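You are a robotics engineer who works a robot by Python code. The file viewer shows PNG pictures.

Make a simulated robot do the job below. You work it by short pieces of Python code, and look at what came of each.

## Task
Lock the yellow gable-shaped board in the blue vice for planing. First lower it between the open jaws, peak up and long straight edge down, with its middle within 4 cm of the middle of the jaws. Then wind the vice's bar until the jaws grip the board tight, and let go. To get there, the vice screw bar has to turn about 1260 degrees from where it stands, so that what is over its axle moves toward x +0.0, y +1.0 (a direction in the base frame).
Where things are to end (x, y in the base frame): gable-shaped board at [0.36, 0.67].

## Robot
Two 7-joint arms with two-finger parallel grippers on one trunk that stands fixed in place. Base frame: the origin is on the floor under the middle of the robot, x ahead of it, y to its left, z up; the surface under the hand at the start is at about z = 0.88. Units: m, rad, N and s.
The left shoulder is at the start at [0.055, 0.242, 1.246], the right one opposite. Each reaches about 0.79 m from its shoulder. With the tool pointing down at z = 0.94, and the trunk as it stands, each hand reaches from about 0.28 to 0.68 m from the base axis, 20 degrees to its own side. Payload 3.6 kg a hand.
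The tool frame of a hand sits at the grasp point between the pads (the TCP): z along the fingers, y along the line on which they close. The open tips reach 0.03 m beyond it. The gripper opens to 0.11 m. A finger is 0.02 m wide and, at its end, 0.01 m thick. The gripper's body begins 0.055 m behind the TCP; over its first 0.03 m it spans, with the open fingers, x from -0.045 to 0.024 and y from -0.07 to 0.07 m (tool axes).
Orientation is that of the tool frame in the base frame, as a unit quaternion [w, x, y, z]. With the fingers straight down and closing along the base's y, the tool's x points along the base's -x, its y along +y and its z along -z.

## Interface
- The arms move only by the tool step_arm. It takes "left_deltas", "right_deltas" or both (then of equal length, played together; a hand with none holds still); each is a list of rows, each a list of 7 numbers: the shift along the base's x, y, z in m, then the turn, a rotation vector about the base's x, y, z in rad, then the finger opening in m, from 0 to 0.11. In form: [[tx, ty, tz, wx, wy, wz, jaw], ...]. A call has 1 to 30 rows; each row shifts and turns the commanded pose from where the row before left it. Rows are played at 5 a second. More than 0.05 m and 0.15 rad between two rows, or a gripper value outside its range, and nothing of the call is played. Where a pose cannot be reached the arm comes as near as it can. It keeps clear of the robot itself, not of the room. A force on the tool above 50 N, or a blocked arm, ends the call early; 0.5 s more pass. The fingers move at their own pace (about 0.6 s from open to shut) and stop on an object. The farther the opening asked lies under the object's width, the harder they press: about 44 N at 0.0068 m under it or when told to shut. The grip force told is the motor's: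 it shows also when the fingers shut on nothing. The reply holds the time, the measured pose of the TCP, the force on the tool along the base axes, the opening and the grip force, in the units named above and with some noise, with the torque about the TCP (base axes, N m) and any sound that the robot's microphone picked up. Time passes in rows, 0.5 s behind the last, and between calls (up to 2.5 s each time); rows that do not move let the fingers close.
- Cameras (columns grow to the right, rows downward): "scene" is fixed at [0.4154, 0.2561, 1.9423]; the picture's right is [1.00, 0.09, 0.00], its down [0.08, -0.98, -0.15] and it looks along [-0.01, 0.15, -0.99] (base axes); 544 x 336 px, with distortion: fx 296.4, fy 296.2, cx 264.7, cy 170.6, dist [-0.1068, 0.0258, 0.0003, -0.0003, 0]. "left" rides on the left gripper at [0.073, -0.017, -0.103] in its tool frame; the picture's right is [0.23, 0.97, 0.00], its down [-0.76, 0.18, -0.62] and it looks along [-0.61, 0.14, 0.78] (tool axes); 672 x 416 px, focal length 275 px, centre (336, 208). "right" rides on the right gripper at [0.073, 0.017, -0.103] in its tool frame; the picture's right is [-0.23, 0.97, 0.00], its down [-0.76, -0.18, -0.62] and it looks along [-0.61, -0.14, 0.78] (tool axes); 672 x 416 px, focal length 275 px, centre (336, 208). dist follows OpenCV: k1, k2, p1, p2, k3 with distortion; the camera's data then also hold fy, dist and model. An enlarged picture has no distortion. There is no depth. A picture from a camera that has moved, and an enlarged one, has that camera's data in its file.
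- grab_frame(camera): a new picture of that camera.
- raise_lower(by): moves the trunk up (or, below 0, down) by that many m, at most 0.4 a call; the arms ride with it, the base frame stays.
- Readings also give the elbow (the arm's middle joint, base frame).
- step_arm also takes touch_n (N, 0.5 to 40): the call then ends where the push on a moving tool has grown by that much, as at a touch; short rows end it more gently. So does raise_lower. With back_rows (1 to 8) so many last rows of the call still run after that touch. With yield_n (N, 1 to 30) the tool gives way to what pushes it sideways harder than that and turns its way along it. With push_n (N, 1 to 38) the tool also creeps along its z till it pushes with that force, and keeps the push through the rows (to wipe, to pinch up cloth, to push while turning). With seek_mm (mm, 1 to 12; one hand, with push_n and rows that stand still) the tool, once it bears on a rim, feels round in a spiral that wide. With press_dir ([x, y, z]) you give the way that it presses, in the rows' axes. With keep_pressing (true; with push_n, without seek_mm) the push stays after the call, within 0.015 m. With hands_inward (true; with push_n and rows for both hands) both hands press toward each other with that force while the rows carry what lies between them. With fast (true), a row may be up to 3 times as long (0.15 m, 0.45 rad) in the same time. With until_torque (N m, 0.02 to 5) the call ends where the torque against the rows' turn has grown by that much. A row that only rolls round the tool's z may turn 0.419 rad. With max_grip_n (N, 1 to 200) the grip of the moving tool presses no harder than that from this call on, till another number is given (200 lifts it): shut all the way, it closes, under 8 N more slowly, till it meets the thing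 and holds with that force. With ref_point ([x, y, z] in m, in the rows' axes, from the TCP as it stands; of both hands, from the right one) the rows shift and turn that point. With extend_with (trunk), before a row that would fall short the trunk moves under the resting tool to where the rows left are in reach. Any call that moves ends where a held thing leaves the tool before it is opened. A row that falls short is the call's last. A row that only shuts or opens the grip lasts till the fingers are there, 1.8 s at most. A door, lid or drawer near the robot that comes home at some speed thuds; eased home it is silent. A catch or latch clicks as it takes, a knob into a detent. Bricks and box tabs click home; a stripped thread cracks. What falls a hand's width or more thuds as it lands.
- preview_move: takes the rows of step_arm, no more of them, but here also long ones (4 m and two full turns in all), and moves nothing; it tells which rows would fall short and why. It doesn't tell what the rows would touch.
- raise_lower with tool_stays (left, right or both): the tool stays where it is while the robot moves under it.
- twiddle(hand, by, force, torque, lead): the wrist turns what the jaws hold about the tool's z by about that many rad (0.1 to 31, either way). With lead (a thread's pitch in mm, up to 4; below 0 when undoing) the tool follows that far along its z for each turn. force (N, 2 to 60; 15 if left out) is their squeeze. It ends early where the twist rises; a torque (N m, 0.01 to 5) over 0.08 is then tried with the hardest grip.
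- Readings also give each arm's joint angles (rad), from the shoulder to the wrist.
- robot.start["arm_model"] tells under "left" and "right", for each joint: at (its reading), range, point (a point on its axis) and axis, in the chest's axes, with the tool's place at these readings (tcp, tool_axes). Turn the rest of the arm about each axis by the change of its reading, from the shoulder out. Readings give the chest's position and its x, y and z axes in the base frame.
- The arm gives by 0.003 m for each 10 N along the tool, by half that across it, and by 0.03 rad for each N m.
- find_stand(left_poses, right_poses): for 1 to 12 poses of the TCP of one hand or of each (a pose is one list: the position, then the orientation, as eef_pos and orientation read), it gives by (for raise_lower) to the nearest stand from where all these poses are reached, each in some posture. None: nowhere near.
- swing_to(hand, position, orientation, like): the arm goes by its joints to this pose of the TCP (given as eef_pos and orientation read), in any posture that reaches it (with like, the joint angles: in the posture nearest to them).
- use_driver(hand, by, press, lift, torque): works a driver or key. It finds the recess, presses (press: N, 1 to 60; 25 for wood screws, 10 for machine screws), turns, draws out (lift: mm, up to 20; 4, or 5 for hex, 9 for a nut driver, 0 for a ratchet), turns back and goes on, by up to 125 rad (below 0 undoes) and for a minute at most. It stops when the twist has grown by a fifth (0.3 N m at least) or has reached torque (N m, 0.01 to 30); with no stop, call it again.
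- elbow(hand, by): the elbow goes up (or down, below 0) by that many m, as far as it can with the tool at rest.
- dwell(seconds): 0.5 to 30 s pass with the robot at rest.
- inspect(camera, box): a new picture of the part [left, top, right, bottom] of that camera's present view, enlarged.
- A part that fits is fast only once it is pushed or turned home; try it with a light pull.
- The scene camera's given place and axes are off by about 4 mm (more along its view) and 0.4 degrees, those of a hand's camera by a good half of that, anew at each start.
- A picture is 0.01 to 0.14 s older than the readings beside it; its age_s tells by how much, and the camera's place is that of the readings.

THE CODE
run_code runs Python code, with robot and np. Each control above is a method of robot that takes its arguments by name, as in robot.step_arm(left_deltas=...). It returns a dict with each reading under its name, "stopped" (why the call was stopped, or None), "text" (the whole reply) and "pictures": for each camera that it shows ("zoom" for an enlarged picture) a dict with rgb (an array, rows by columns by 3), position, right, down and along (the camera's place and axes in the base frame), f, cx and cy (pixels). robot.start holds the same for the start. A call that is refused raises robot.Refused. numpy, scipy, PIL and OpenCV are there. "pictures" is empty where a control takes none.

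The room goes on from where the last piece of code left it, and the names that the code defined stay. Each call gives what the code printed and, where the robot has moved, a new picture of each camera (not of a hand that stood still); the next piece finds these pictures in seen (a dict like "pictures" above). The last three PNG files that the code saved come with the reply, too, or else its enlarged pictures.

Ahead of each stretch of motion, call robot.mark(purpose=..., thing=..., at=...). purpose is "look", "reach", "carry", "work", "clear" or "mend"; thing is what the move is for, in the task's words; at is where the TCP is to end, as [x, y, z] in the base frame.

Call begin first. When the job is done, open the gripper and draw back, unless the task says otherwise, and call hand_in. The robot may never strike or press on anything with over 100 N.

Request:
begin()

```text
The code runs in /workdir/runs/start0.
time: 0.0
left_eef_pos: [0.3534, 0.4127, 1.1833]
left_orientation: [0.0, -0.001, 1.0, 0.0]
left_ft_force: [-0.4, -0.5, -0.2]
left_torque: [0.02, 0.0, 0.0]
left_gripper_width: 0.1099
left_grasp_force: 0.1
left_joint angles: [1.515, 1.422, -0.96, 2.03, 2.861, -2.637, 1.738]
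left_elbow: [0.1258, 0.5451, 1.2533]
right_eef_pos: [0.4092, 0.0355, 1.2502]
right_orientation: [0.001, -0.001, 1.0, -0.001]
right_ft_force: [0.4, -0.4, 0.2]
right_torque: [-0.02, 0.02, 0.02]
right_gripper_width: 0.1101
right_grasp_force: 0.1
right_joint angles: [2.286, 0.079, -1.723, 1.442, -1.562, 1.906, -2.442]
right_elbow: [0.3133, -0.2367, 1.4281]
trunk travel left (down, up): [-0.361, 0.402]
chest position: [0.0358, 0.0014, 1.2478]
chest axes: [[0.9951, 0.0, -0.0987], [0.0, 1.0, -0.0002], [0.0987, 0.0002, 0.9951]]
at 0 s; pictures: scene, right, left
```

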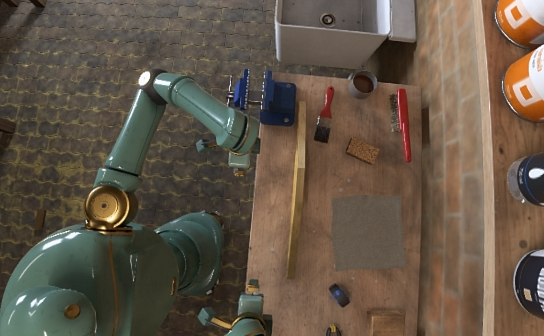

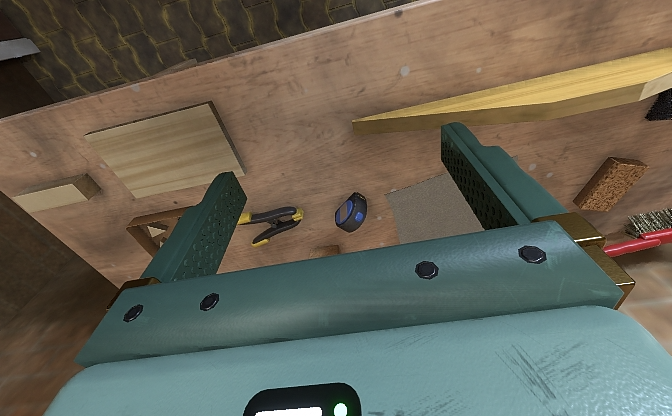

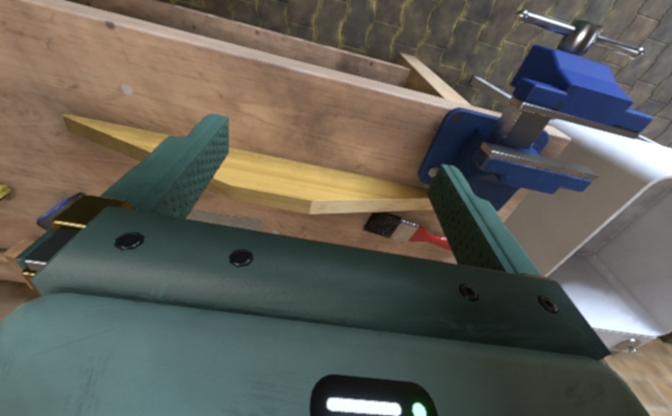

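```python
from PIL import Image
import json
print({k:(v if k!='pictures' else None) for k,v in robot.start.items()})
for c,p in robot.start['pictures'].items():
    print(c,{k:v for k,v in p.items() if k!='rgb'})
z1=robot.inspect(camera='scene',box=[210,50,330,140])
print({k:v for k,v in z1['pictures']['zoom'].items() if k!='rgb'}, z1['pictures']['zoom']['rgb'].shape)
z2=robot.inspect(camera='scene',box=[200,80,400,290])
z3=robot.inspect(camera='left',box=[400,0,672,230])
```

```text
{'stopped': None, 'text': 'time: 0.0\nleft_eef_pos: [0.3534, 0.4127, 1.1833]\nleft_orientation: [0.0, -0.001, 1.0, 0.0]\nleft_ft_force: [-0.4, -0.5, -0.2]\nleft_torque: [0.02, 0.0, 0.0]\nleft_gripper_width: 0.1099\nleft_grasp_force: 0.1\nleft_joint angles: [1.515, 1.422, -0.96, 2.03, 2.861, -2.637, 1.738]\nleft_elbow: [0.1258, 0.5451, 1.2533]\nright_eef_pos: [0.4092, 0.0355, 1.2502]\nright_orientation: [0.001, -0.001, 1.0, -0.001]\nright_ft_force: [0.4, -0.4, 0.2]\nright_torque: [-0.02, 0.02, 0.02]\nright_gripper_width: 0.1101\nright_grasp_force: 0.1\nright_joint angles: [2.286, 0.079, -1.723, 1.442, -1.562, 1.906, -2.442]\nright_elbow: [0.3133, -0.2367, 1.4281]\ntrunk travel left (down, up): [-0.361, 0.402]\nchest position: [0.0358, 0.0014, 1.2478]\nchest axes: [[0.9951, 0.0, -0.0987], [0.0, 1.0, -0.0002], [0.0987, 0.0002, 0.9951]]', 'time': 0.0, 'left_eef_pos': [0.3534, 0.4127, 1.1833], 'left_orientation': [0.0, -0.001, 1.0, 0.0], 'left_ft_force': [-0.4, -0.5, -0.2], 'left_torque': [0.02, 0.0, 0.0], 'left_gripper_width': 0.1099, 'left_grasp_force': 0.1, 'left_joint angles': [1.515, 1.422, -0.96, 2.03, 2.861, -2.637, 1.738], 'left_elbow': [0.1258, 0.5451, 1.2533], 'right_eef_pos': [0.4092, 0.0355, 1.2502], 'right_orientation': [0.001, -0.001, 1.0, -0.001], 'right_ft_force': [0.4, -0.4, 0.2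], 'right_torque': [-0.02, 0.02, 0.02], 'right_gripper_width': 0.1101, 'right_grasp_force': 0.1, 'right_joint angles': [2.286, 0.079, -1.723, 1.442, -1.562, 1.906, -2.442], 'right_elbow': [0.3133, -0.2367, 1.4281], 'trunk travel left (down, up)': [-0.361, 0.402], 'chest position': [0.0358, 0.0014, 1.2478], 'chest axes': [[0.9951, 0.0, -0.0987], [0.0, 1.0, -0.0002], [0.0987, 0.0002, 0.9951]], 'pictures': None, 'arm_model': {'left': {'at': [1.51564, 1.42192, -0.96045, 2.02999, 2.8599, -2.63789, 1.73905], 'range': [[-1.15192, 2.96706], [-0.40143, 2.56563], [-2.56563, 2.56563], [0.03491, 2.51327], [-2.86234, 2.86234], [-2.86234, 2.86234], [-3.00197, 3.00197]], 'point': [[0.0194, 0.1734, 0.0003], [0.0194, 0.2414, 0.0003], [0.0333, 0.334, -0.0005], [0.0901, 0.5464, 0.0132], [0.1683, 0.5203, 0.0638], [0.303, 0.4131, 0.1571], [0.3084, 0.4131, 0.1024]], 'axis': [[0.0, -1.0, -0.0002], [0.0546, -0.0002, 0.9985], [-0.1481, -0.9889, 0.0079], [0.5212, -0.0848, -0.8492], [-0.6878, 0.5474, -0.4768], [-0.8991, 0.144, 0.4133], [-0.0989, -0.0003, 0.9951]], 'slides': [False, False, False, False, False, False, False], 'tcp': [0.3218, 0.4131, -0.0319], 'tool_axes': [[-0.9951, -0.001, -0.0989], [-0.0011, 1.0, 0.0002], [0.0989, 0.0003, -0.9951]]}, 'right': {'at': [2.28638, 0.07837, -1.72264, 1.44112, -1.56207, 1.90607, -2.44172], 'range': [[-1.15192, 2.96706], [-0.40143, 2.56563], [-2.56563, 2.56563], [0.03491, 2.51327], [-2.86234, 2.86234], [-2.86234, 2.86234], [-3.00197, 3.00197]], 'point': [[0.0194, -0.174, 0.0002], [0.0194, -0.242, 0.0002], [0.0898, -0.2493, 0.0614], [0.2587, -0.2377, 0.2025], [0.3032, -0.1546, 0.2237], [0.3528, 0.0348, 0.228], [0.3583, 0.0349, 0.1733]], 'axis': [[0.0, -1.0, -0.0002], [0.6564, 0.0002, -0.7544], [0.7521, -0.0784, 0.6544], [-0.64, 0.1506, 0.7535], [0.2535, 0.9671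, 0.022], [-0.5061, 0.6624, -0.5523], [0.0983, 0.0005, -0.9952]], 'slides': [False, False, False, False, False, False, False], 'tcp': [0.3715, 0.0349, 0.0389], 'tool_axes': [[-0.9952, -0.0003, -0.0983], [-0.0003, 1.0, 0.0004], [0.0983, 0.0005, -0.9952]]}}}
scene {'position': array([0.4154, 0.2561, 1.9423]), 'right': array([0.9964, 0.0852, 0.    ]), 'down': array([ 0.0842, -0.9848, -0.1522]), 'along': array([-0.013 ,  0.1516, -0.9884]), 'f': 296.4, 'cx': 264.7, 'cy': 170.6, 'fy': 296.2, 'dist': array([-0.1068,  0.0258,  0.0003, -0.0003,  0.    ]), 'model': 'radial', 'age_s': 0.033}
right {'position': array([0.3368, 0.0525, 1.3519]), 'right': array([ 0.2274,  0.9738, -0.0018]), 'down': array([ 0.7633, -0.1771,  0.6213]), 'along': array([ 0.6048, -0.1426, -0.7836]), 'f': 275.1, 'cx': 336.0, 'cy': 208.0, 'age_s': 0.04}
left {'position': array([0.2804, 0.3963, 1.2855]), 'right': array([-2.282e-01,  9.736e-01,  3.000e-04]), 'down': array([0.7625, 0.1786, 0.6219]), 'along': array([ 0.6054,  0.1422, -0.7831]), 'f': 275.1, 'cx': 336.0, 'cy': 208.0, 'age_s': 0.042}
{'position': array([0.4154, 0.2561, 1.9423]), 'right': array([0.9964, 0.0852, 0.    ]), 'down': array([ 0.0842, -0.9848, -0.1522]), 'along': array([-0.013 ,  0.1516, -0.9884]), 'f': 1062.5, 'cx': 252.2, 'cy': 442.6, 'age_s': 0.033} (333, 544, 3)
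at 0 s; pictures: 002_zoom.png, 003_zoom.png, 004_zoom.png
```

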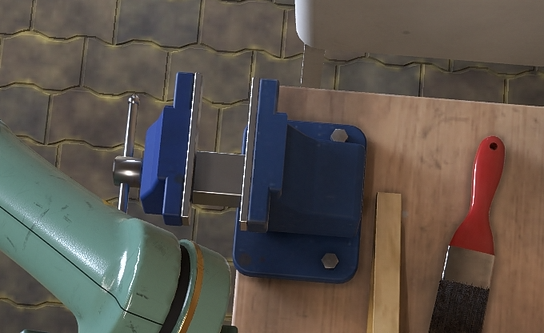

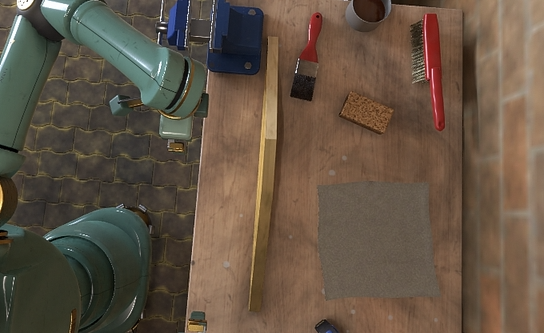

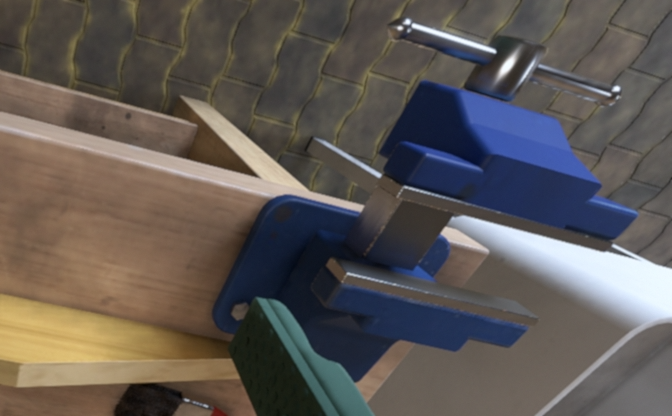

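```python
import cv2
from scipy.spatial.transform import Rotation as R
def ray(p,u,v):
    if 'dist' in p:
        K=np.array([[p['f'],0,p['cx']],[0,p['fy'],p['cy']],[0,0,1]])
        x,y=cv2.undistortPoints(np.array([[[u,v]]],float),K,np.array(p['dist']))[0,0]
    else:
        x,y=(u-p['cx'])/p['f'],(v-p['cy'])/p['f']
    d=np.array(p['along'])+x*np.array(p['right'])+y*np.array(p['down'])
    return np.array(p['position']),d/np.linalg.norm(d)
def tri(*obs):
    A=np.zeros((3,3));b=np.zeros(3);rs=[ray(*o) for o in obs]
    for o,d in rs:
        M=np.eye(3)-np.outer(d,d);A+=M;b+=M@o
    P=np.linalg.solve(A,b)
    return P.round(4),[round(float(np.linalg.norm(np.cross(P-o,d))),4) for o,d in rs]
def onz(p,u,v,z):
    o,d=ray(p,u,v);return (o+d*(z-o[2])/d[2]).round(4)
def proj(p,P):
    q=np.array(P)-p['position'];z=q@p['along']
    return np.array([p['cx']+p['f']*(q@p['right'])/z,p['cy']+p['f']*(q@p['down'])/z])
def zoom(cam,box,name=None,s=2):
    p=dict(robot.inspect(camera=cam,box=box)['pictures']['zoom'])
    if s!=1:
        p['rgb']=cv2.resize(p['rgb'],None,fx=s,fy=s,interpolation=cv2.INTER_CUBIC)
        p['f']*=s;p['cx']=(p['cx']+.5)*s-.5;p['cy']=(p['cy']+.5)*s-.5
    if name: Image.fromarray(p['rgb']).save(name+'.png')
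    return p
sv=zoom('scene',[215,62,315,124],'sv')
lv=zoom('left',[465,0,672,128],'lv')
lv2=zoom('left',[440,80,660,216],'lv2')
```

```text
at 0 s; pictures: sv.png, lv.png, lv2.png
```

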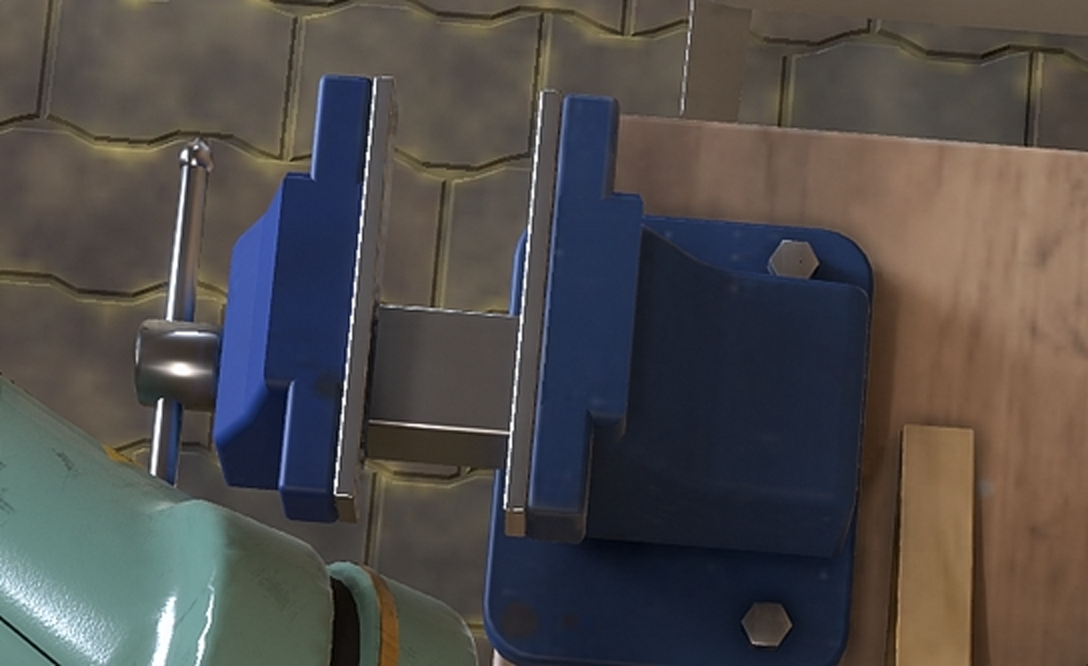

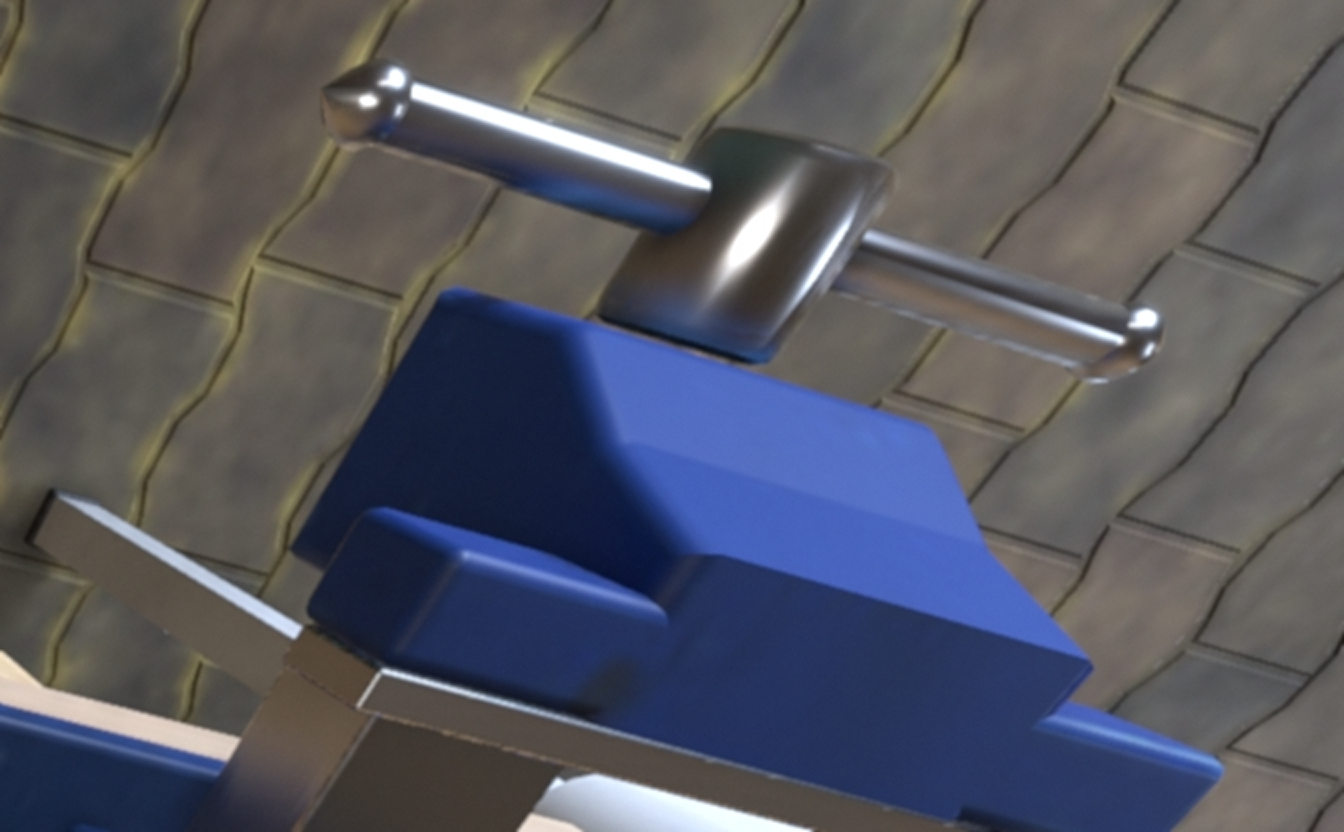

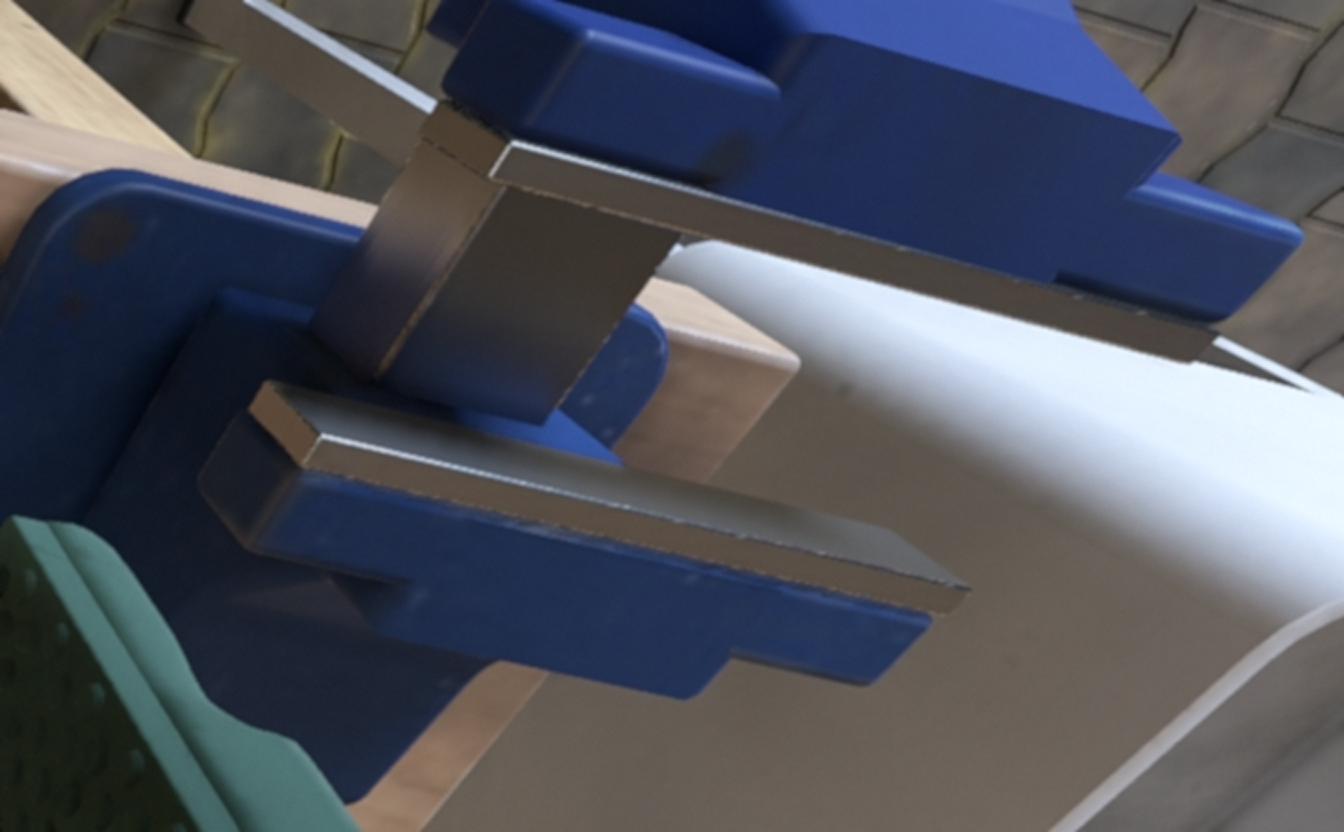

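```python
print('fixed jaw inner near top',tri((sv,505,509),(lv2,320,435)))
print('fixed jaw inner far top',tri((sv,541,90),(lv2,970,589)))
print('fixed jaw inner near bottom',tri((sv,505,535),(lv2,268,381)))
print('mov jaw inner near top',tri((sv,355,496),(lv2,491,177)))
print('mov jaw outer near top',tri((sv,335,494),(lv2,512,142)))
print('mov jaw inner far top',tri((sv,393,78),(lv2,1193,361)))
print('far knob',tri((sv,196,156),(lv,1120,345)))
print('hub',tri((sv,177,362),(lv,775,232)))
print('slide corner',onz(lv2,378,378,0.96),onz(sv,505,432,0.96),onz(sv,515,316,0.96))
sb=zoom('scene',[250,90,350,200],'sb')
sb2=zoom('scene',[245,180,345,290],'sb2')
lb=zoom('left',[40,60,460,300],'lb')
```

```text
fixed jaw inner near top (array([0.3763, 0.6021, 1.0049]), [0.0034, 0.0034])
fixed jaw inner far top (array([0.3764, 0.7457, 1.0039]), [0.0036, 0.0036])
fixed jaw inner near bottom (array([0.376 , 0.6014, 0.9833]), [0.0034, 0.0034])
mov jaw inner near top (array([0.3283, 0.6044, 1.0017]), [0.0029, 0.0029])
mov jaw outer near top (array([0.3222, 0.6044, 1.0016]), [0.0033, 0.0033])
mov jaw inner far top (array([0.3278, 0.7474, 1.0021]), [0.0031, 0.0031])
far knob (array([0.2535, 0.7564, 0.9187]), [0.003, 0.003])
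hub (array([0.2543, 0.6782, 0.9231]), [0.002, 0.002])
slide corner [0.3795 0.6357 0.96  ] [0.3698 0.6484 0.96  ] [0.3696 0.6894 0.96  ]
at 0 s; pictures: sb.png, sb2.png, lb.png
```

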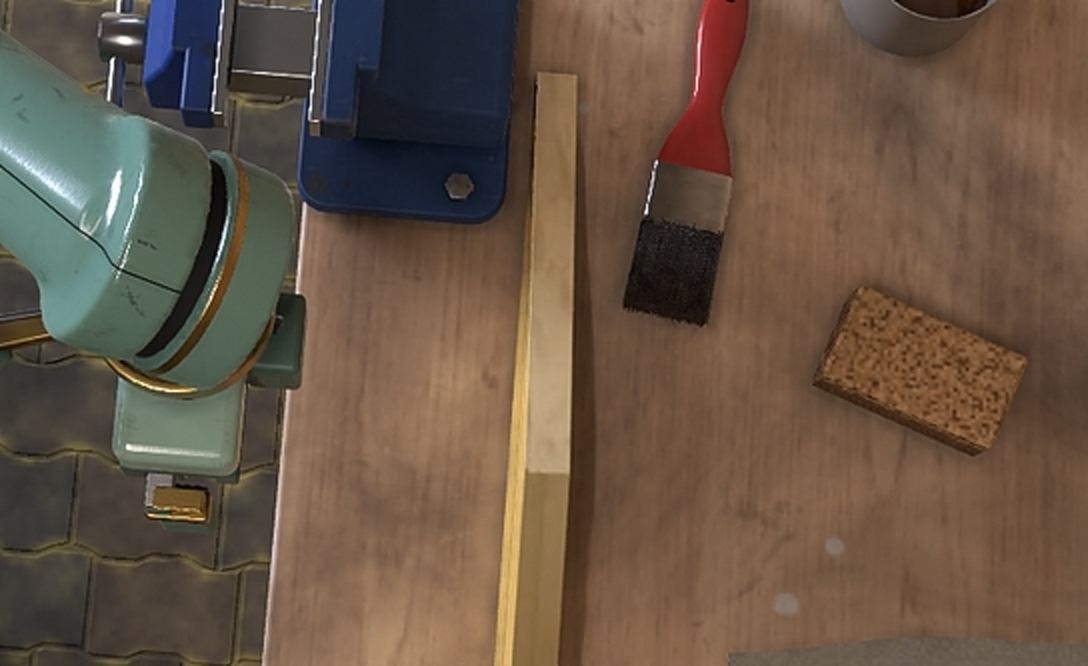

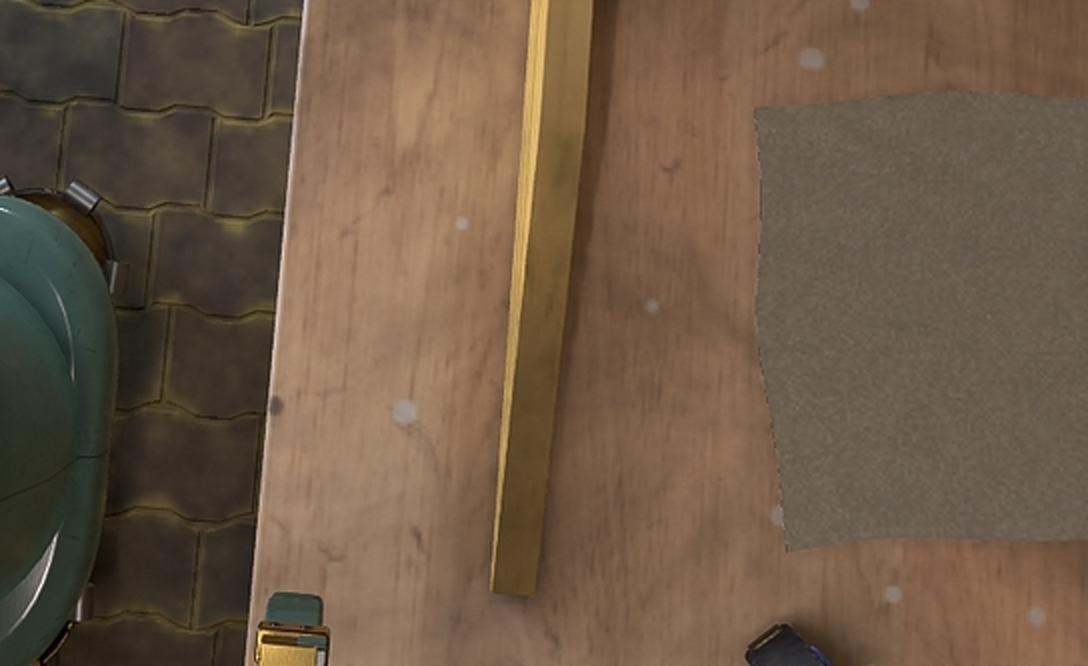

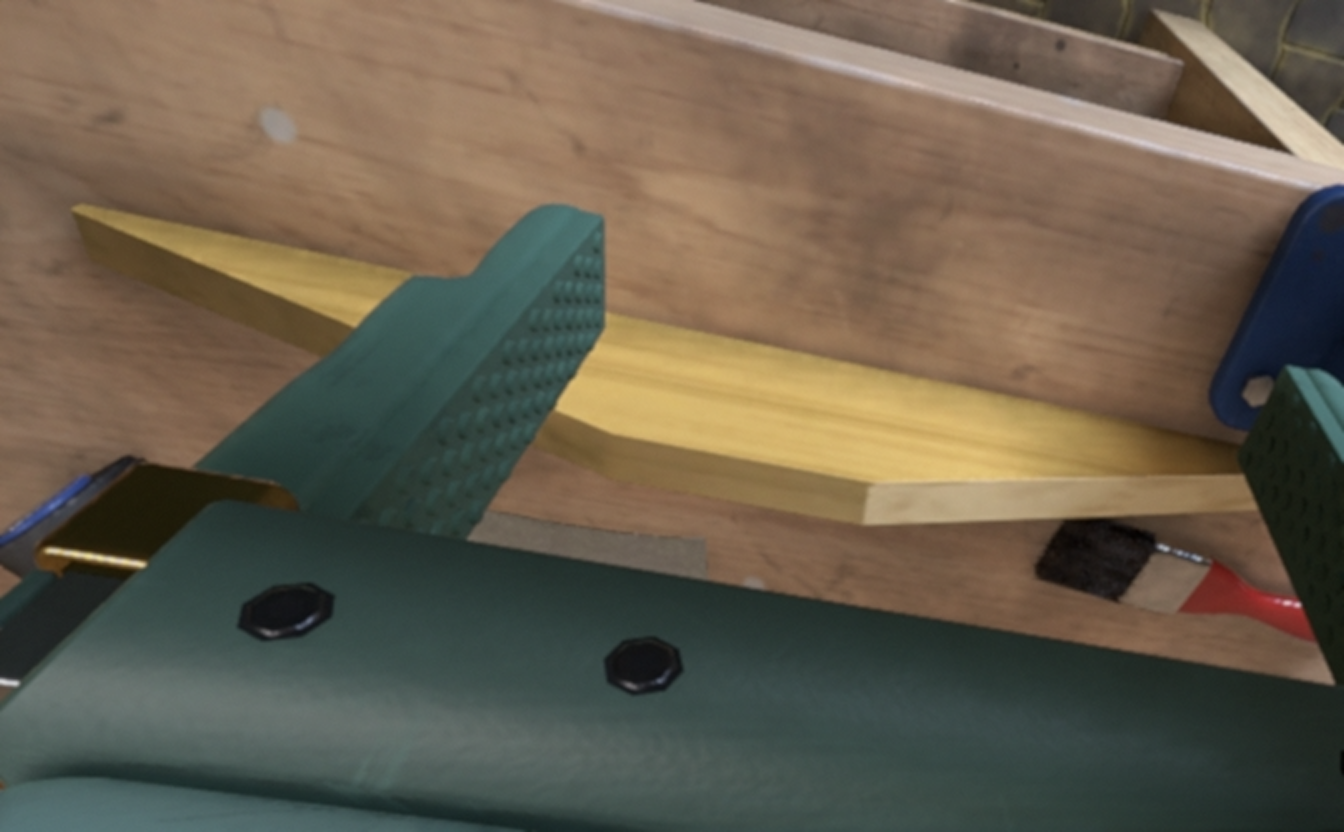

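```python
rb=zoom('right',[330,0,672,210],'rb')
print('top far corner near face',tri((sb,527,471),(lb,867,484)))
print('top far corner far face',tri((sb,569,473),(lb,864,524)))
print('near end near face',tri((sb2,491,592),(lb,73,208)))
print('near end far face',tri((sb2,535,596),(lb,89,259)))
print('spot',tri((sb2,404,412),(lb,277,124)))
for z in (.88,.89): print(onz(sb,538,72,z),onz(sb,577,74,z))
sb3=zoom('scene',[265,150,335,220],'sb3')
```

```text
top far corner near face (array([0.5089, 0.418 , 0.9864]), [0.0037, 0.0037])
top far corner far face (array([0.5324, 0.42  , 0.9844]), [0.0029, 0.0029])
near end near face (array([0.5076, 0.0473, 0.8933]), [0.001, 0.001])
near end far face (array([0.5324, 0.0471, 0.8943]), [0.0016, 0.0016])
spot (array([0.4495, 0.143 , 0.8904]), [0.0012, 0.0012])
[0.5095 0.6958 0.88  ] [0.5342 0.6965 0.88  ]
[0.5087 0.6916 0.89  ] [0.5331 0.6924 0.89  ]
at 0 s; pictures: rb.png, sb3.png
```

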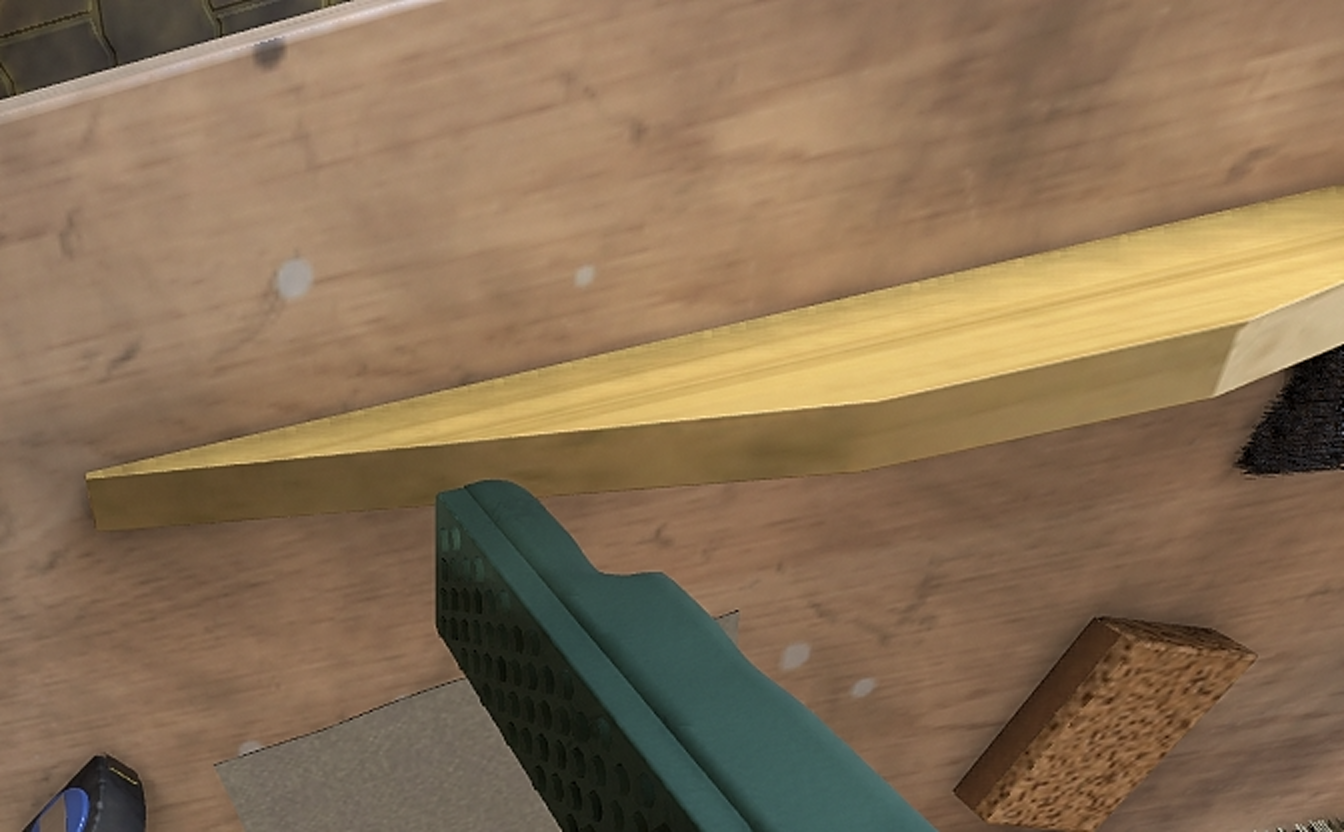

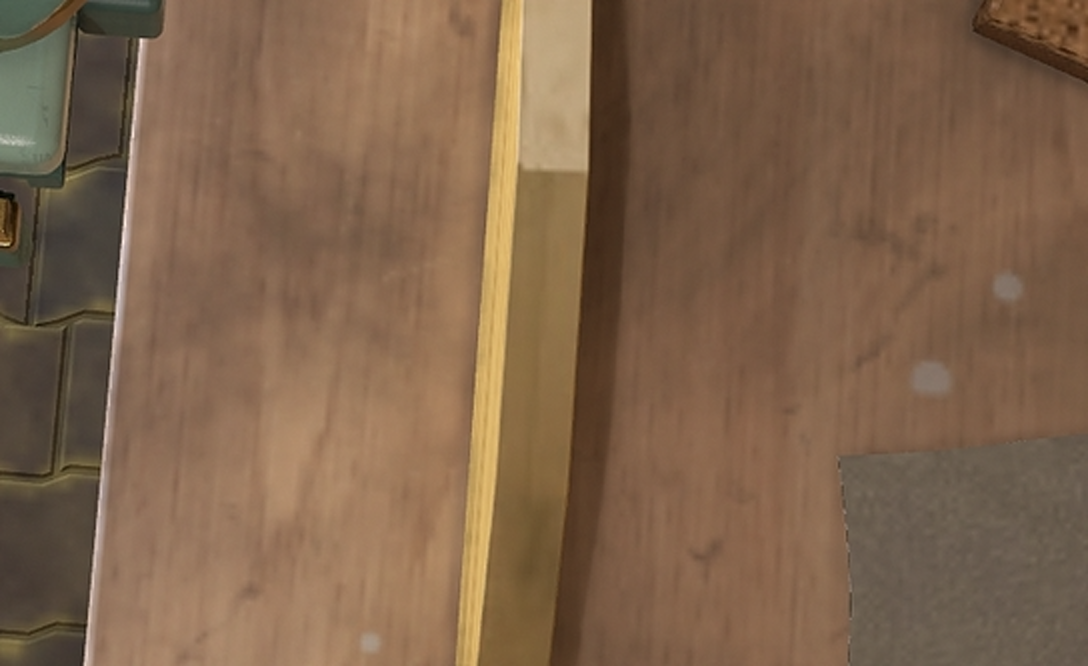

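```python
print('top far corner near face',tri((rb,1244,321),(lb,867,484)),tri((rb,1244,321),(sb,527,471)))
print('top far corner far face',tri((rb,1214,397),(lb,864,524)),tri((rb,1214,397),(sb,569,473)))
print('top near corner near face',tri((rb,878,402),(lb,610,432)))
print('top near corner far face',tri((rb,860,471),(lb,612,477)))
print('near end near face',tri((rb,87,478),(lb,73,208)),tri((rb,87,478),(sb2,491,592)))
print('near end far face',tri((rb,98,530),(lb,89,259)))
print('spot',tri((rb,293,279),(lb,277,124)),tri((rb,293,279),(sb2,404,412)))
for z in (.88,.885,.89):
    print(z,onz(lb,82,205,z),onz(lb,610,314,z),onz(lb,1238,446,z),onz(rb,88,473,z),onz(rb,1330,187,z))
```

```text
top far corner near face (array([0.515 , 0.4151, 0.9774]), [0.0003, 0.0003]) (array([0.5146, 0.4226, 0.9715]), [0.0039, 0.0039])
top far corner far face (array([0.5405, 0.418 , 0.9749]), [0.0009, 0.0009]) (array([0.5384, 0.4228, 0.9729]), [0.0047, 0.0047])
top near corner near face (array([0.5144, 0.3056, 0.9774]), [0.0018, 0.0018])
top near corner far face (array([0.5393, 0.306 , 0.9763]), [0.0018, 0.0018])
near end near face (array([0.5153, 0.0376, 0.8832]), [0.0024, 0.0024]) (array([0.5112, 0.0429, 0.8924]), [0.0054, 0.0054])
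near end far face (array([0.5393, 0.0379, 0.8855]), [0.0022, 0.0022])
spot (array([0.4566, 0.1336, 0.8768]), [0.0022, 0.0022]) (array([0.4554, 0.1382, 0.8726]), [0.0056, 0.0056])
0.88 [0.512  0.0395 0.88  ] [0.5127 0.277  0.88  ] [0.5152 0.6179 0.88  ] [0.5169 0.0388 0.88  ] [0.5152 0.5198 0.88  ]
0.885 [0.5092 0.0439 0.885 ] [0.5099 0.2785 0.885 ] [0.5124 0.6152 0.885 ] [0.515  0.0389 0.885 ] [0.5133 0.5148 0.885 ]
0.89 [0.5063 0.0483 0.89  ] [0.507 0.28  0.89 ] [0.5095 0.6124 0.89  ] [0.5131 0.0391 0.89  ] [0.5114 0.5099 0.89  ]
at 0 s; pictures: none, as the robot has not moved
```

```python
from scipy.optimize import least_squares
def adj(p,c):
    q=dict(p);Rm=R.from_rotvec(c[3:]).as_matrix()
    q['position']=np.array(p['position'])+c[:3]
    for k in('right','down','along'): q[k]=Rm@np.array(p[k])
    return q
S,L,Rr=0,1,2
pts={
'fj_near':[(S,sv,505,509),(L,lv2,320,435)],
'fj_far':[(S,sv,541,90),(L,lv2,970,589)],
'fj_nb':[(S,sv,505,535),(L,lv2,268,381)],
'mj_near':[(S,sv,355,496),(L,lv2,491,177)],
'mj_on':[(S,sv,335,494),(L,lv2,512,142)],
'mj_far':[(S,sv,393,78),(L,lv2,1193,361)],
'knob_far':[(S,sv,196,156),(L,lv,1120,345)],
'b_tf_n':[(S,sb,527,471),(L,lb,867,484),(Rr,rb,1244,321)],
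'b_tf_f':[(S,sb,569,473),(L,lb,864,524),(Rr,rb,1214,397)],
'b_tn_n':[(L,lb,610,432),(Rr,rb,878,402)],
'b_e_n':[(S,sb2,491,592),(L,lb,73,208),(Rr,rb,87,478)],
'b_e_f':[(S,sb2,535,596),(L,lb,89,259),(Rr,rb,98,530)],
'spot':[(S,sb2,404,412),(L,lb,277,124),(Rr,rb,293,279)],
'spot2':[(S,sb2,461,224),(Rr,rb,584,275)],
'spot3':[(S,sb2,811,58),(Rr,rb,795,656)],
}
names=list(pts)
def res(x):
    C=x[:18].reshape(3,6);P=x[18:].reshape(-1,3);r=[]
    for i,n in enumerate(names):
        for c,p,u,v in pts[n]:
            r+=list((proj(adj(p,C[c]),P[i])-[u,v])/2.0)
        if n.startswith('spot'): r.append((P[i][2]-0.88)/0.005)
    r+=list(C[0]/[.004,.004,.006,.005,.005,.005])+list(C[1]/np.r_[[.002]*3,[.003]*3])+list(C[2]/np.r_[[.002]*3,[.003]*3])
    return np.array(r)
x0=np.r_[np.zeros(18),np.concatenate([tri(*[o[1:] for o in pts[n]])[0] for n in names])]
sol=least_squares(res,x0,x_scale=0.001);C=sol.x[:18].reshape(3,6);print(C.round(4),sol.cost)
for n,P in zip(names,sol.x[18:].reshape(-1,3)):print(n,P.round(4))
svA,lv2A,lvA=adj(sv,C[0]),adj(lv2,C[1]),adj(lv,C[1])
for z in(.92,.93,.94,.95):
    print(z,'near',onz(svA,435,427,z),onz(lv2A,440,283,z),'far',onz(svA,446,311,z),onz(lv2A,612,330,z))
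print('far end',onz(adj(sb,C[0]),538,72,.883),onz(adj(sb,C[0]),577,74,.883))
for z in (.905,.915,.925): print('near knob',onz(lvA,366,103,z))
ss=zoom('scene',[230,0,420,116],'ss')
ls=zoom('left',[440,100,672,400],'ls')
```

```text
[[ 0.0008 -0.0023  0.0008 -0.0043 -0.0036 -0.0013]
 [ 0.0012 -0.0001 -0.0001 -0.001  -0.0007  0.0029]
 [-0.0014  0.0006  0.0003  0.002   0.0018 -0.0013]] 6.04544438702127
fj_near [0.3788 0.5983 1.0055]
fj_far [0.3786 0.7397 1.006 ]
fj_nb [0.3785 0.5977 0.9836]
mj_near [0.3306 0.5989 1.0054]
mj_on [0.3248 0.5985 1.0056]
mj_far [0.3301 0.74   1.0058]
knob_far [0.2574 0.7459 0.9272]
b_tf_n [0.5138 0.4157 0.9793]
b_tf_f [0.5385 0.4178 0.9777]
b_tn_n [0.5132 0.3063 0.9795]
b_e_n [0.5143 0.0394 0.8853]
b_e_f [0.5387 0.0395 0.8871]
spot [0.4557 0.1352 0.8796]
spot2 [0.4808 0.248  0.88  ]
spot3 [0.6867 0.3657 0.8787]
0.92 near [0.3486 0.6571 0.92  ] [0.3688 0.6647 0.92  ] far [0.3486 0.6997 0.92  ] [0.3695 0.7098 0.92  ]
0.93 near [0.3492 0.6532 0.93  ] [0.3665 0.6573 0.93  ] far [0.3493 0.6953 0.93  ] [0.3671 0.7012 0.93  ]
0.94 near [0.3499 0.6492 0.94  ] [0.3641 0.65   0.94  ] far [0.35  0.691 0.94 ] [0.3647 0.6926 0.94  ]
0.95 near [0.3506 0.6453 0.95  ] [0.3617 0.6426 0.95  ] far [0.3506 0.6866 0.95  ] [0.3623 0.684  0.95  ]
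far end [0.5143 0.6873 0.883 ] [0.5389 0.6881 0.883 ]
near knob [0.256 0.606 0.905]
near knob [0.2567 0.6005 0.915 ]
near knob [0.2573 0.595  0.925 ]
at 0 s; pictures: ss.png, ls.png
```

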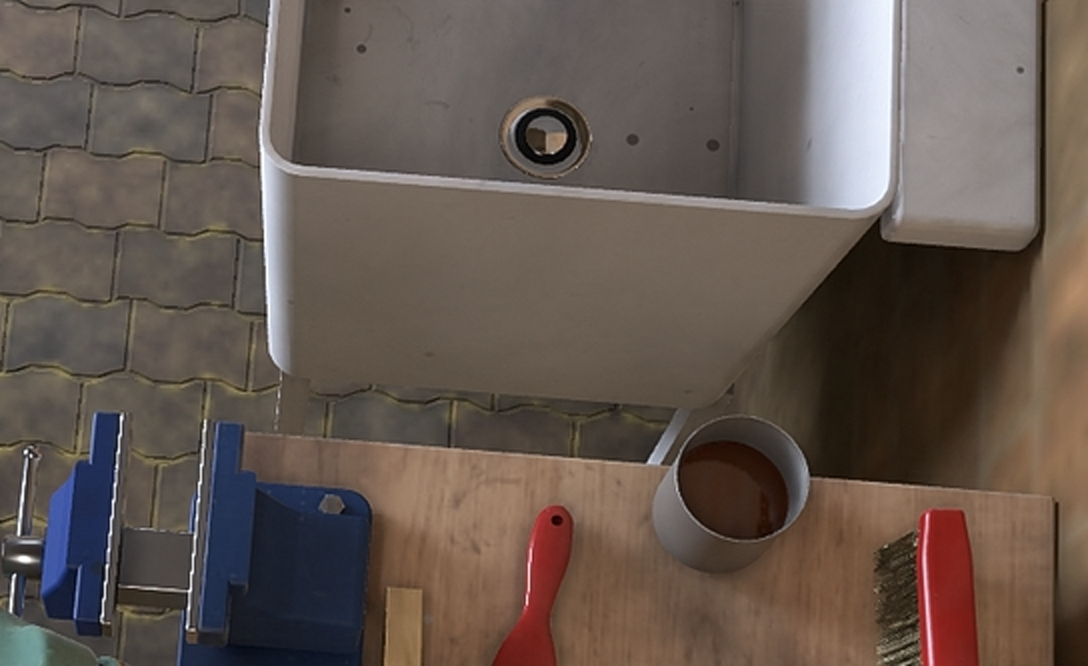

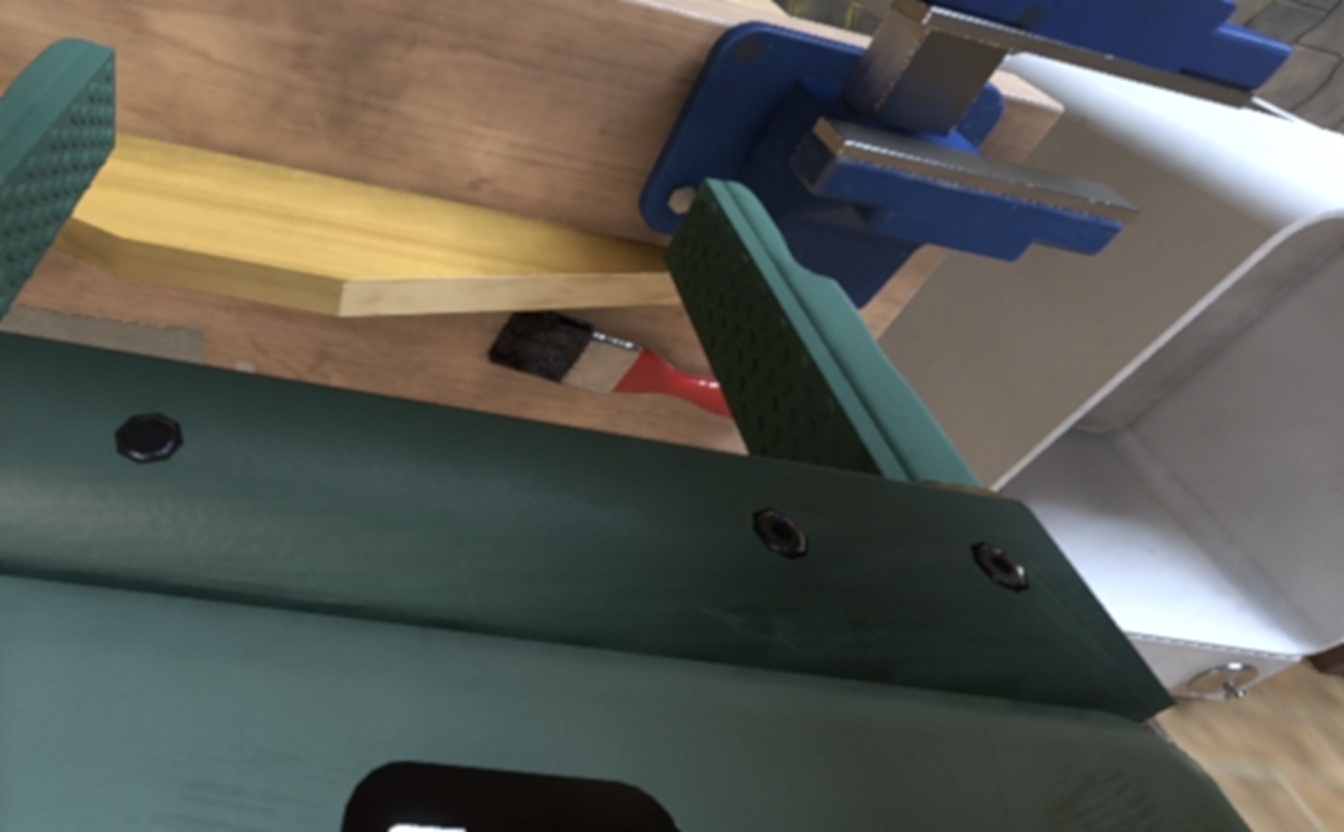

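```python
print('sink corner',tri((adj(ss,C[0]),275,160),(adj(ls,C[1]),1305,222)))
def onplane(p,u,v,ax,val):
    o,d=ray(p,u,v);return (o+d*(val-o[ax])/d[ax])
tcp=np.array(robot.start['left_eef_pos'])
for uv in[(603,216),(605,325),(465,535),(350,520)]:
    print('tip',(onplane(lb,*uv,1,tcp[1]-0.055)-tcp).round(4))
def quat(xa,za):
    xa=np.array(xa,float);za=np.array(za,float);za/=np.linalg.norm(za);xa=xa-za*(xa@za);xa/=np.linalg.norm(xa)
    q=R.from_matrix(np.c_[xa,np.cross(za,xa),za]).as_quat();return [float(q[3]),*map(float,q[:3])]
def Rq(q): return R.from_quat([*q[1:],q[0]])
AM=robot.start['arm_model']
def fk(q,hand='left',chest=None,full=False):
    m=AM[hand];T=np.eye(4);ptsj=[]
    for i in range(7):
        a=np.array(m['axis'][i]);a=a/np.linalg.norm(a);p=np.array(m['point'][i])
        ptsj.append(T[:3,:3]@p+T[:3,3])
        Ri=R.from_rotvec(a*(q[i]-m['at'][i])).as_matrix();Ti=np.eye(4);Ti[:3,:3]=Ri;Ti[:3,3]=p-Ri@p;T=T@Ti
    cp,ca=chest if chest else (np.array(robot.start['chest position']),np.array(robot.start['chest axes']).T)
    P=cp+ca@(T[:3,:3]@np.array(m['tcp'])+T[:3,3]);Rm=ca@T[:3,:3]@np.array(m['tool_axes']).T
    if full:return P,Rm,np.array([cp+ca@p for p in ptsj])
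    return P,Rm
print(fk(robot.start['left_joint angles']))
rng_=np.array(AM['left']['range'])
def ik(P,Rm,q0,hand='left',chest=None,w=0.003):
    def f(q):
        p,r=fk(q,hand,chest);return np.r_[p-P,0.2*R.from_matrix(r@Rm.T).as_rotvec(),w*(q-q0)]
    s=least_squares(f,np.clip(q0,rng_[:,0]+1e-3,rng_[:,1]-1e-3),bounds=(rng_[:,0],rng_[:,1]))
    return s.x,np.linalg.norm(s.fun[:6])
def iks(P,q,n=25,chest=None):
    out=[];g=np.random.default_rng(0)
    for _ in range(n):
        s,e=ik(np.array(P),Rq(q).as_matrix(),g.uniform(rng_[:,0],rng_[:,1]),chest=chest,w=1e-4)
        if e<1e-3: out.append(s)
    return out
for sgn in(1,-1):
    print(sgn,robot.preview_move(left_deltas=[[.173,-.05,-.12,0,0,sgn*np.pi/2,.07],[0,0,-.082,0,0,0,.07],[0,0,.15,0,0,0,.07],[-.165,.307,0,0,0,0,.07],[0,0,-.09,0,0,0,.07]])['text'])
for xa in([0,0,1],[0,1,0],[0,-1,0],[0,0,-1]):
    q=quat(xa,[1,0,0])
    poses=[[0.24,0.67+.06*np.sin(a),0.922+.06*np.cos(a),*q] for a in np.arange(8)*np.pi/4]
    print(xa,robot.find_stand(left_poses=poses)['text'])
    for s in iks([.24,.67,.922],q,12): print('   ',s.round(2),fk(s,full=True)[2][3].round(2))
```

```text
sink corner (array([0.409 , 1.0286, 0.8618]), [0.0015, 0.0015])
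tip [-0.0155 -0.055  -0.0258]
tip [ 0.0028 -0.055  -0.0263]
tip [ 0.0026 -0.055   0.0259]
tip [-0.0152 -0.055   0.0444]
(array([0.35270723, 0.41421787, 1.18414471]), array([[-9.99985696e-01, -1.03816067e-04, -7.25610895e-04],
       [-4.76359706e-05,  9.99999505e-01, -1.51290508e-03],
       [ 7.25954294e-04, -1.50595696e-03, -9.99984116e-01]]))
1 every row is in reach
-1 every row is in reach
[0, 0, 1] by: -0.2
    [ 0.82  1.42 -2.47  1.14  1.02  2.09  2.76] [0.08 0.55 1.18]
    [ 0.35  0.41  1.88  1.14 -2.82  2.32 -2.53] [0.11 0.39 0.98]
    [-0.25  0.43  1.19  1.14 -1.47  1.48 -2.14] [-0.03  0.4   0.99]
    [-0.89  1.34 -0.29  1.14  0.77  1.65  3.  ] [0.   0.54 1.18]
    [-0.05  0.38  1.42  1.14 -1.89  1.73 -2.17] [0.02 0.39 0.97]
    [-0.36  0.49  1.05  1.14 -1.21  1.36 -2.18] [-0.05  0.41  1.  ]
    [-0.4   0.5   1.    1.14 -1.13  1.32 -2.2 ] [-0.06  0.41  1.01]
    [-0.45  0.53  0.94  1.14  2.85 -1.28  1.62] [-0.06  0.42  1.02]
    [ 2.63  2.57 -2.28  1.14 -0.84  1.23 -2.28] [-0.07  0.43  1.03]
    [ 2.63  2.57 -2.28  1.14 -0.84  1.23 -2.28] [-0.07  0.43  1.03]
[0, 1, 0] by: -0.2
    [ 0.8   1.43 -2.44  1.14  1.02  2.08 -1.94] [0.08 0.55 1.18]
    [ 0.36  0.42  1.89  1.14 -2.84  2.34 -0.97] [0.12 0.39 0.98]
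    [ 0.31  0.4   1.83  1.14  2.06 -2.25 -2.42] [0.1  0.39 0.97]
    [ 0.01  0.38  1.48  1.14 -2.01  1.81 -0.62] [0.03 0.38 0.97]
    [-0.44  0.53  0.95  1.14 -1.02  1.28 -0.66] [-0.06  0.42  1.02]
    [-0.14  0.4   1.31  1.14  2.4  -1.61 -2.75] [-0.    0.39  0.98]
    [-0.02  1.47 -1.45  1.14 -0.96 -1.92  2.51] [0.05 0.55 1.19]
    [ 2.63  2.57 -2.28  1.14 -0.85  1.23 -0.71] [-0.07  0.43  1.03]
[0, -1, 0] by: -0.2
    [ 0.76  1.43 -2.38  1.14  1.01  2.07  1.2 ] [0.08 0.55 1.18]
    [-0.49  0.56  0.89  1.14 -0.9   1.24  2.45] [-0.07  0.43  1.03]
    [ 0.53  1.46 -2.09  1.14 -0.82 -2.01 -0.58] [0.07 0.55 1.18]
    [ 0.2   1.47 -1.71  1.14 -0.91 -1.95 -0.61] [0.06 0.55 1.19]
    [-0.45  0.54  0.94  1.14  2.85 -1.28  0.05] [-0.06  0.42  1.02]
    [ 0.08  1.47 -1.57  1.14 -0.94 -1.93 -0.62] [0.05 0.55 1.19]
    [ 2.57  2.52 -2.36  1.14 -0.68  1.19  2.36] [-0.08  0.44  1.04]
[0, 0, -1] by: -0.2
    [ 0.88  1.41 -2.55  1.14  1.03  2.12 -0.39] [0.08 0.55 1.18]
    [-0.69  0.73  0.63  1.14 -2.86 -1.15 -1.89] [-0.08  0.46  1.07]
    [ 0.21  0.38  1.72  1.14  2.11 -2.1  -0.92] [0.08 0.39 0.97]
    [ 0.12  0.38  1.62  1.14 -2.26  1.97  0.87] [0.06 0.38 0.97]
    [-0.81  0.87  0.45  1.14 -2.49 -1.18 -2.08] [-0.08  0.49  1.11]
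    [-0.87  0.96  0.33  1.14 -2.25 -1.24 -2.17] [-0.07  0.5   1.13]
    [ 0.56  1.45 -2.14  1.14 -0.81 -2.02 -2.14] [0.07 0.55 1.18]
    [ 0.26  1.47 -1.78  1.14 -0.89 -1.96 -2.17] [0.06 0.55 1.19]
    [-0.37  0.49  1.04  1.14  2.71 -1.35 -1.42] [-0.05  0.41  1.  ]
    [ 2.5   2.46 -2.45  1.14 -0.48  1.16  0.7 ] [-0.08  0.45  1.06]
    [ 2.63  2.56 -2.28  1.14 -0.83  1.23  0.85] [-0.07  0.43  1.03]
at 0 s; pictures: scene
```

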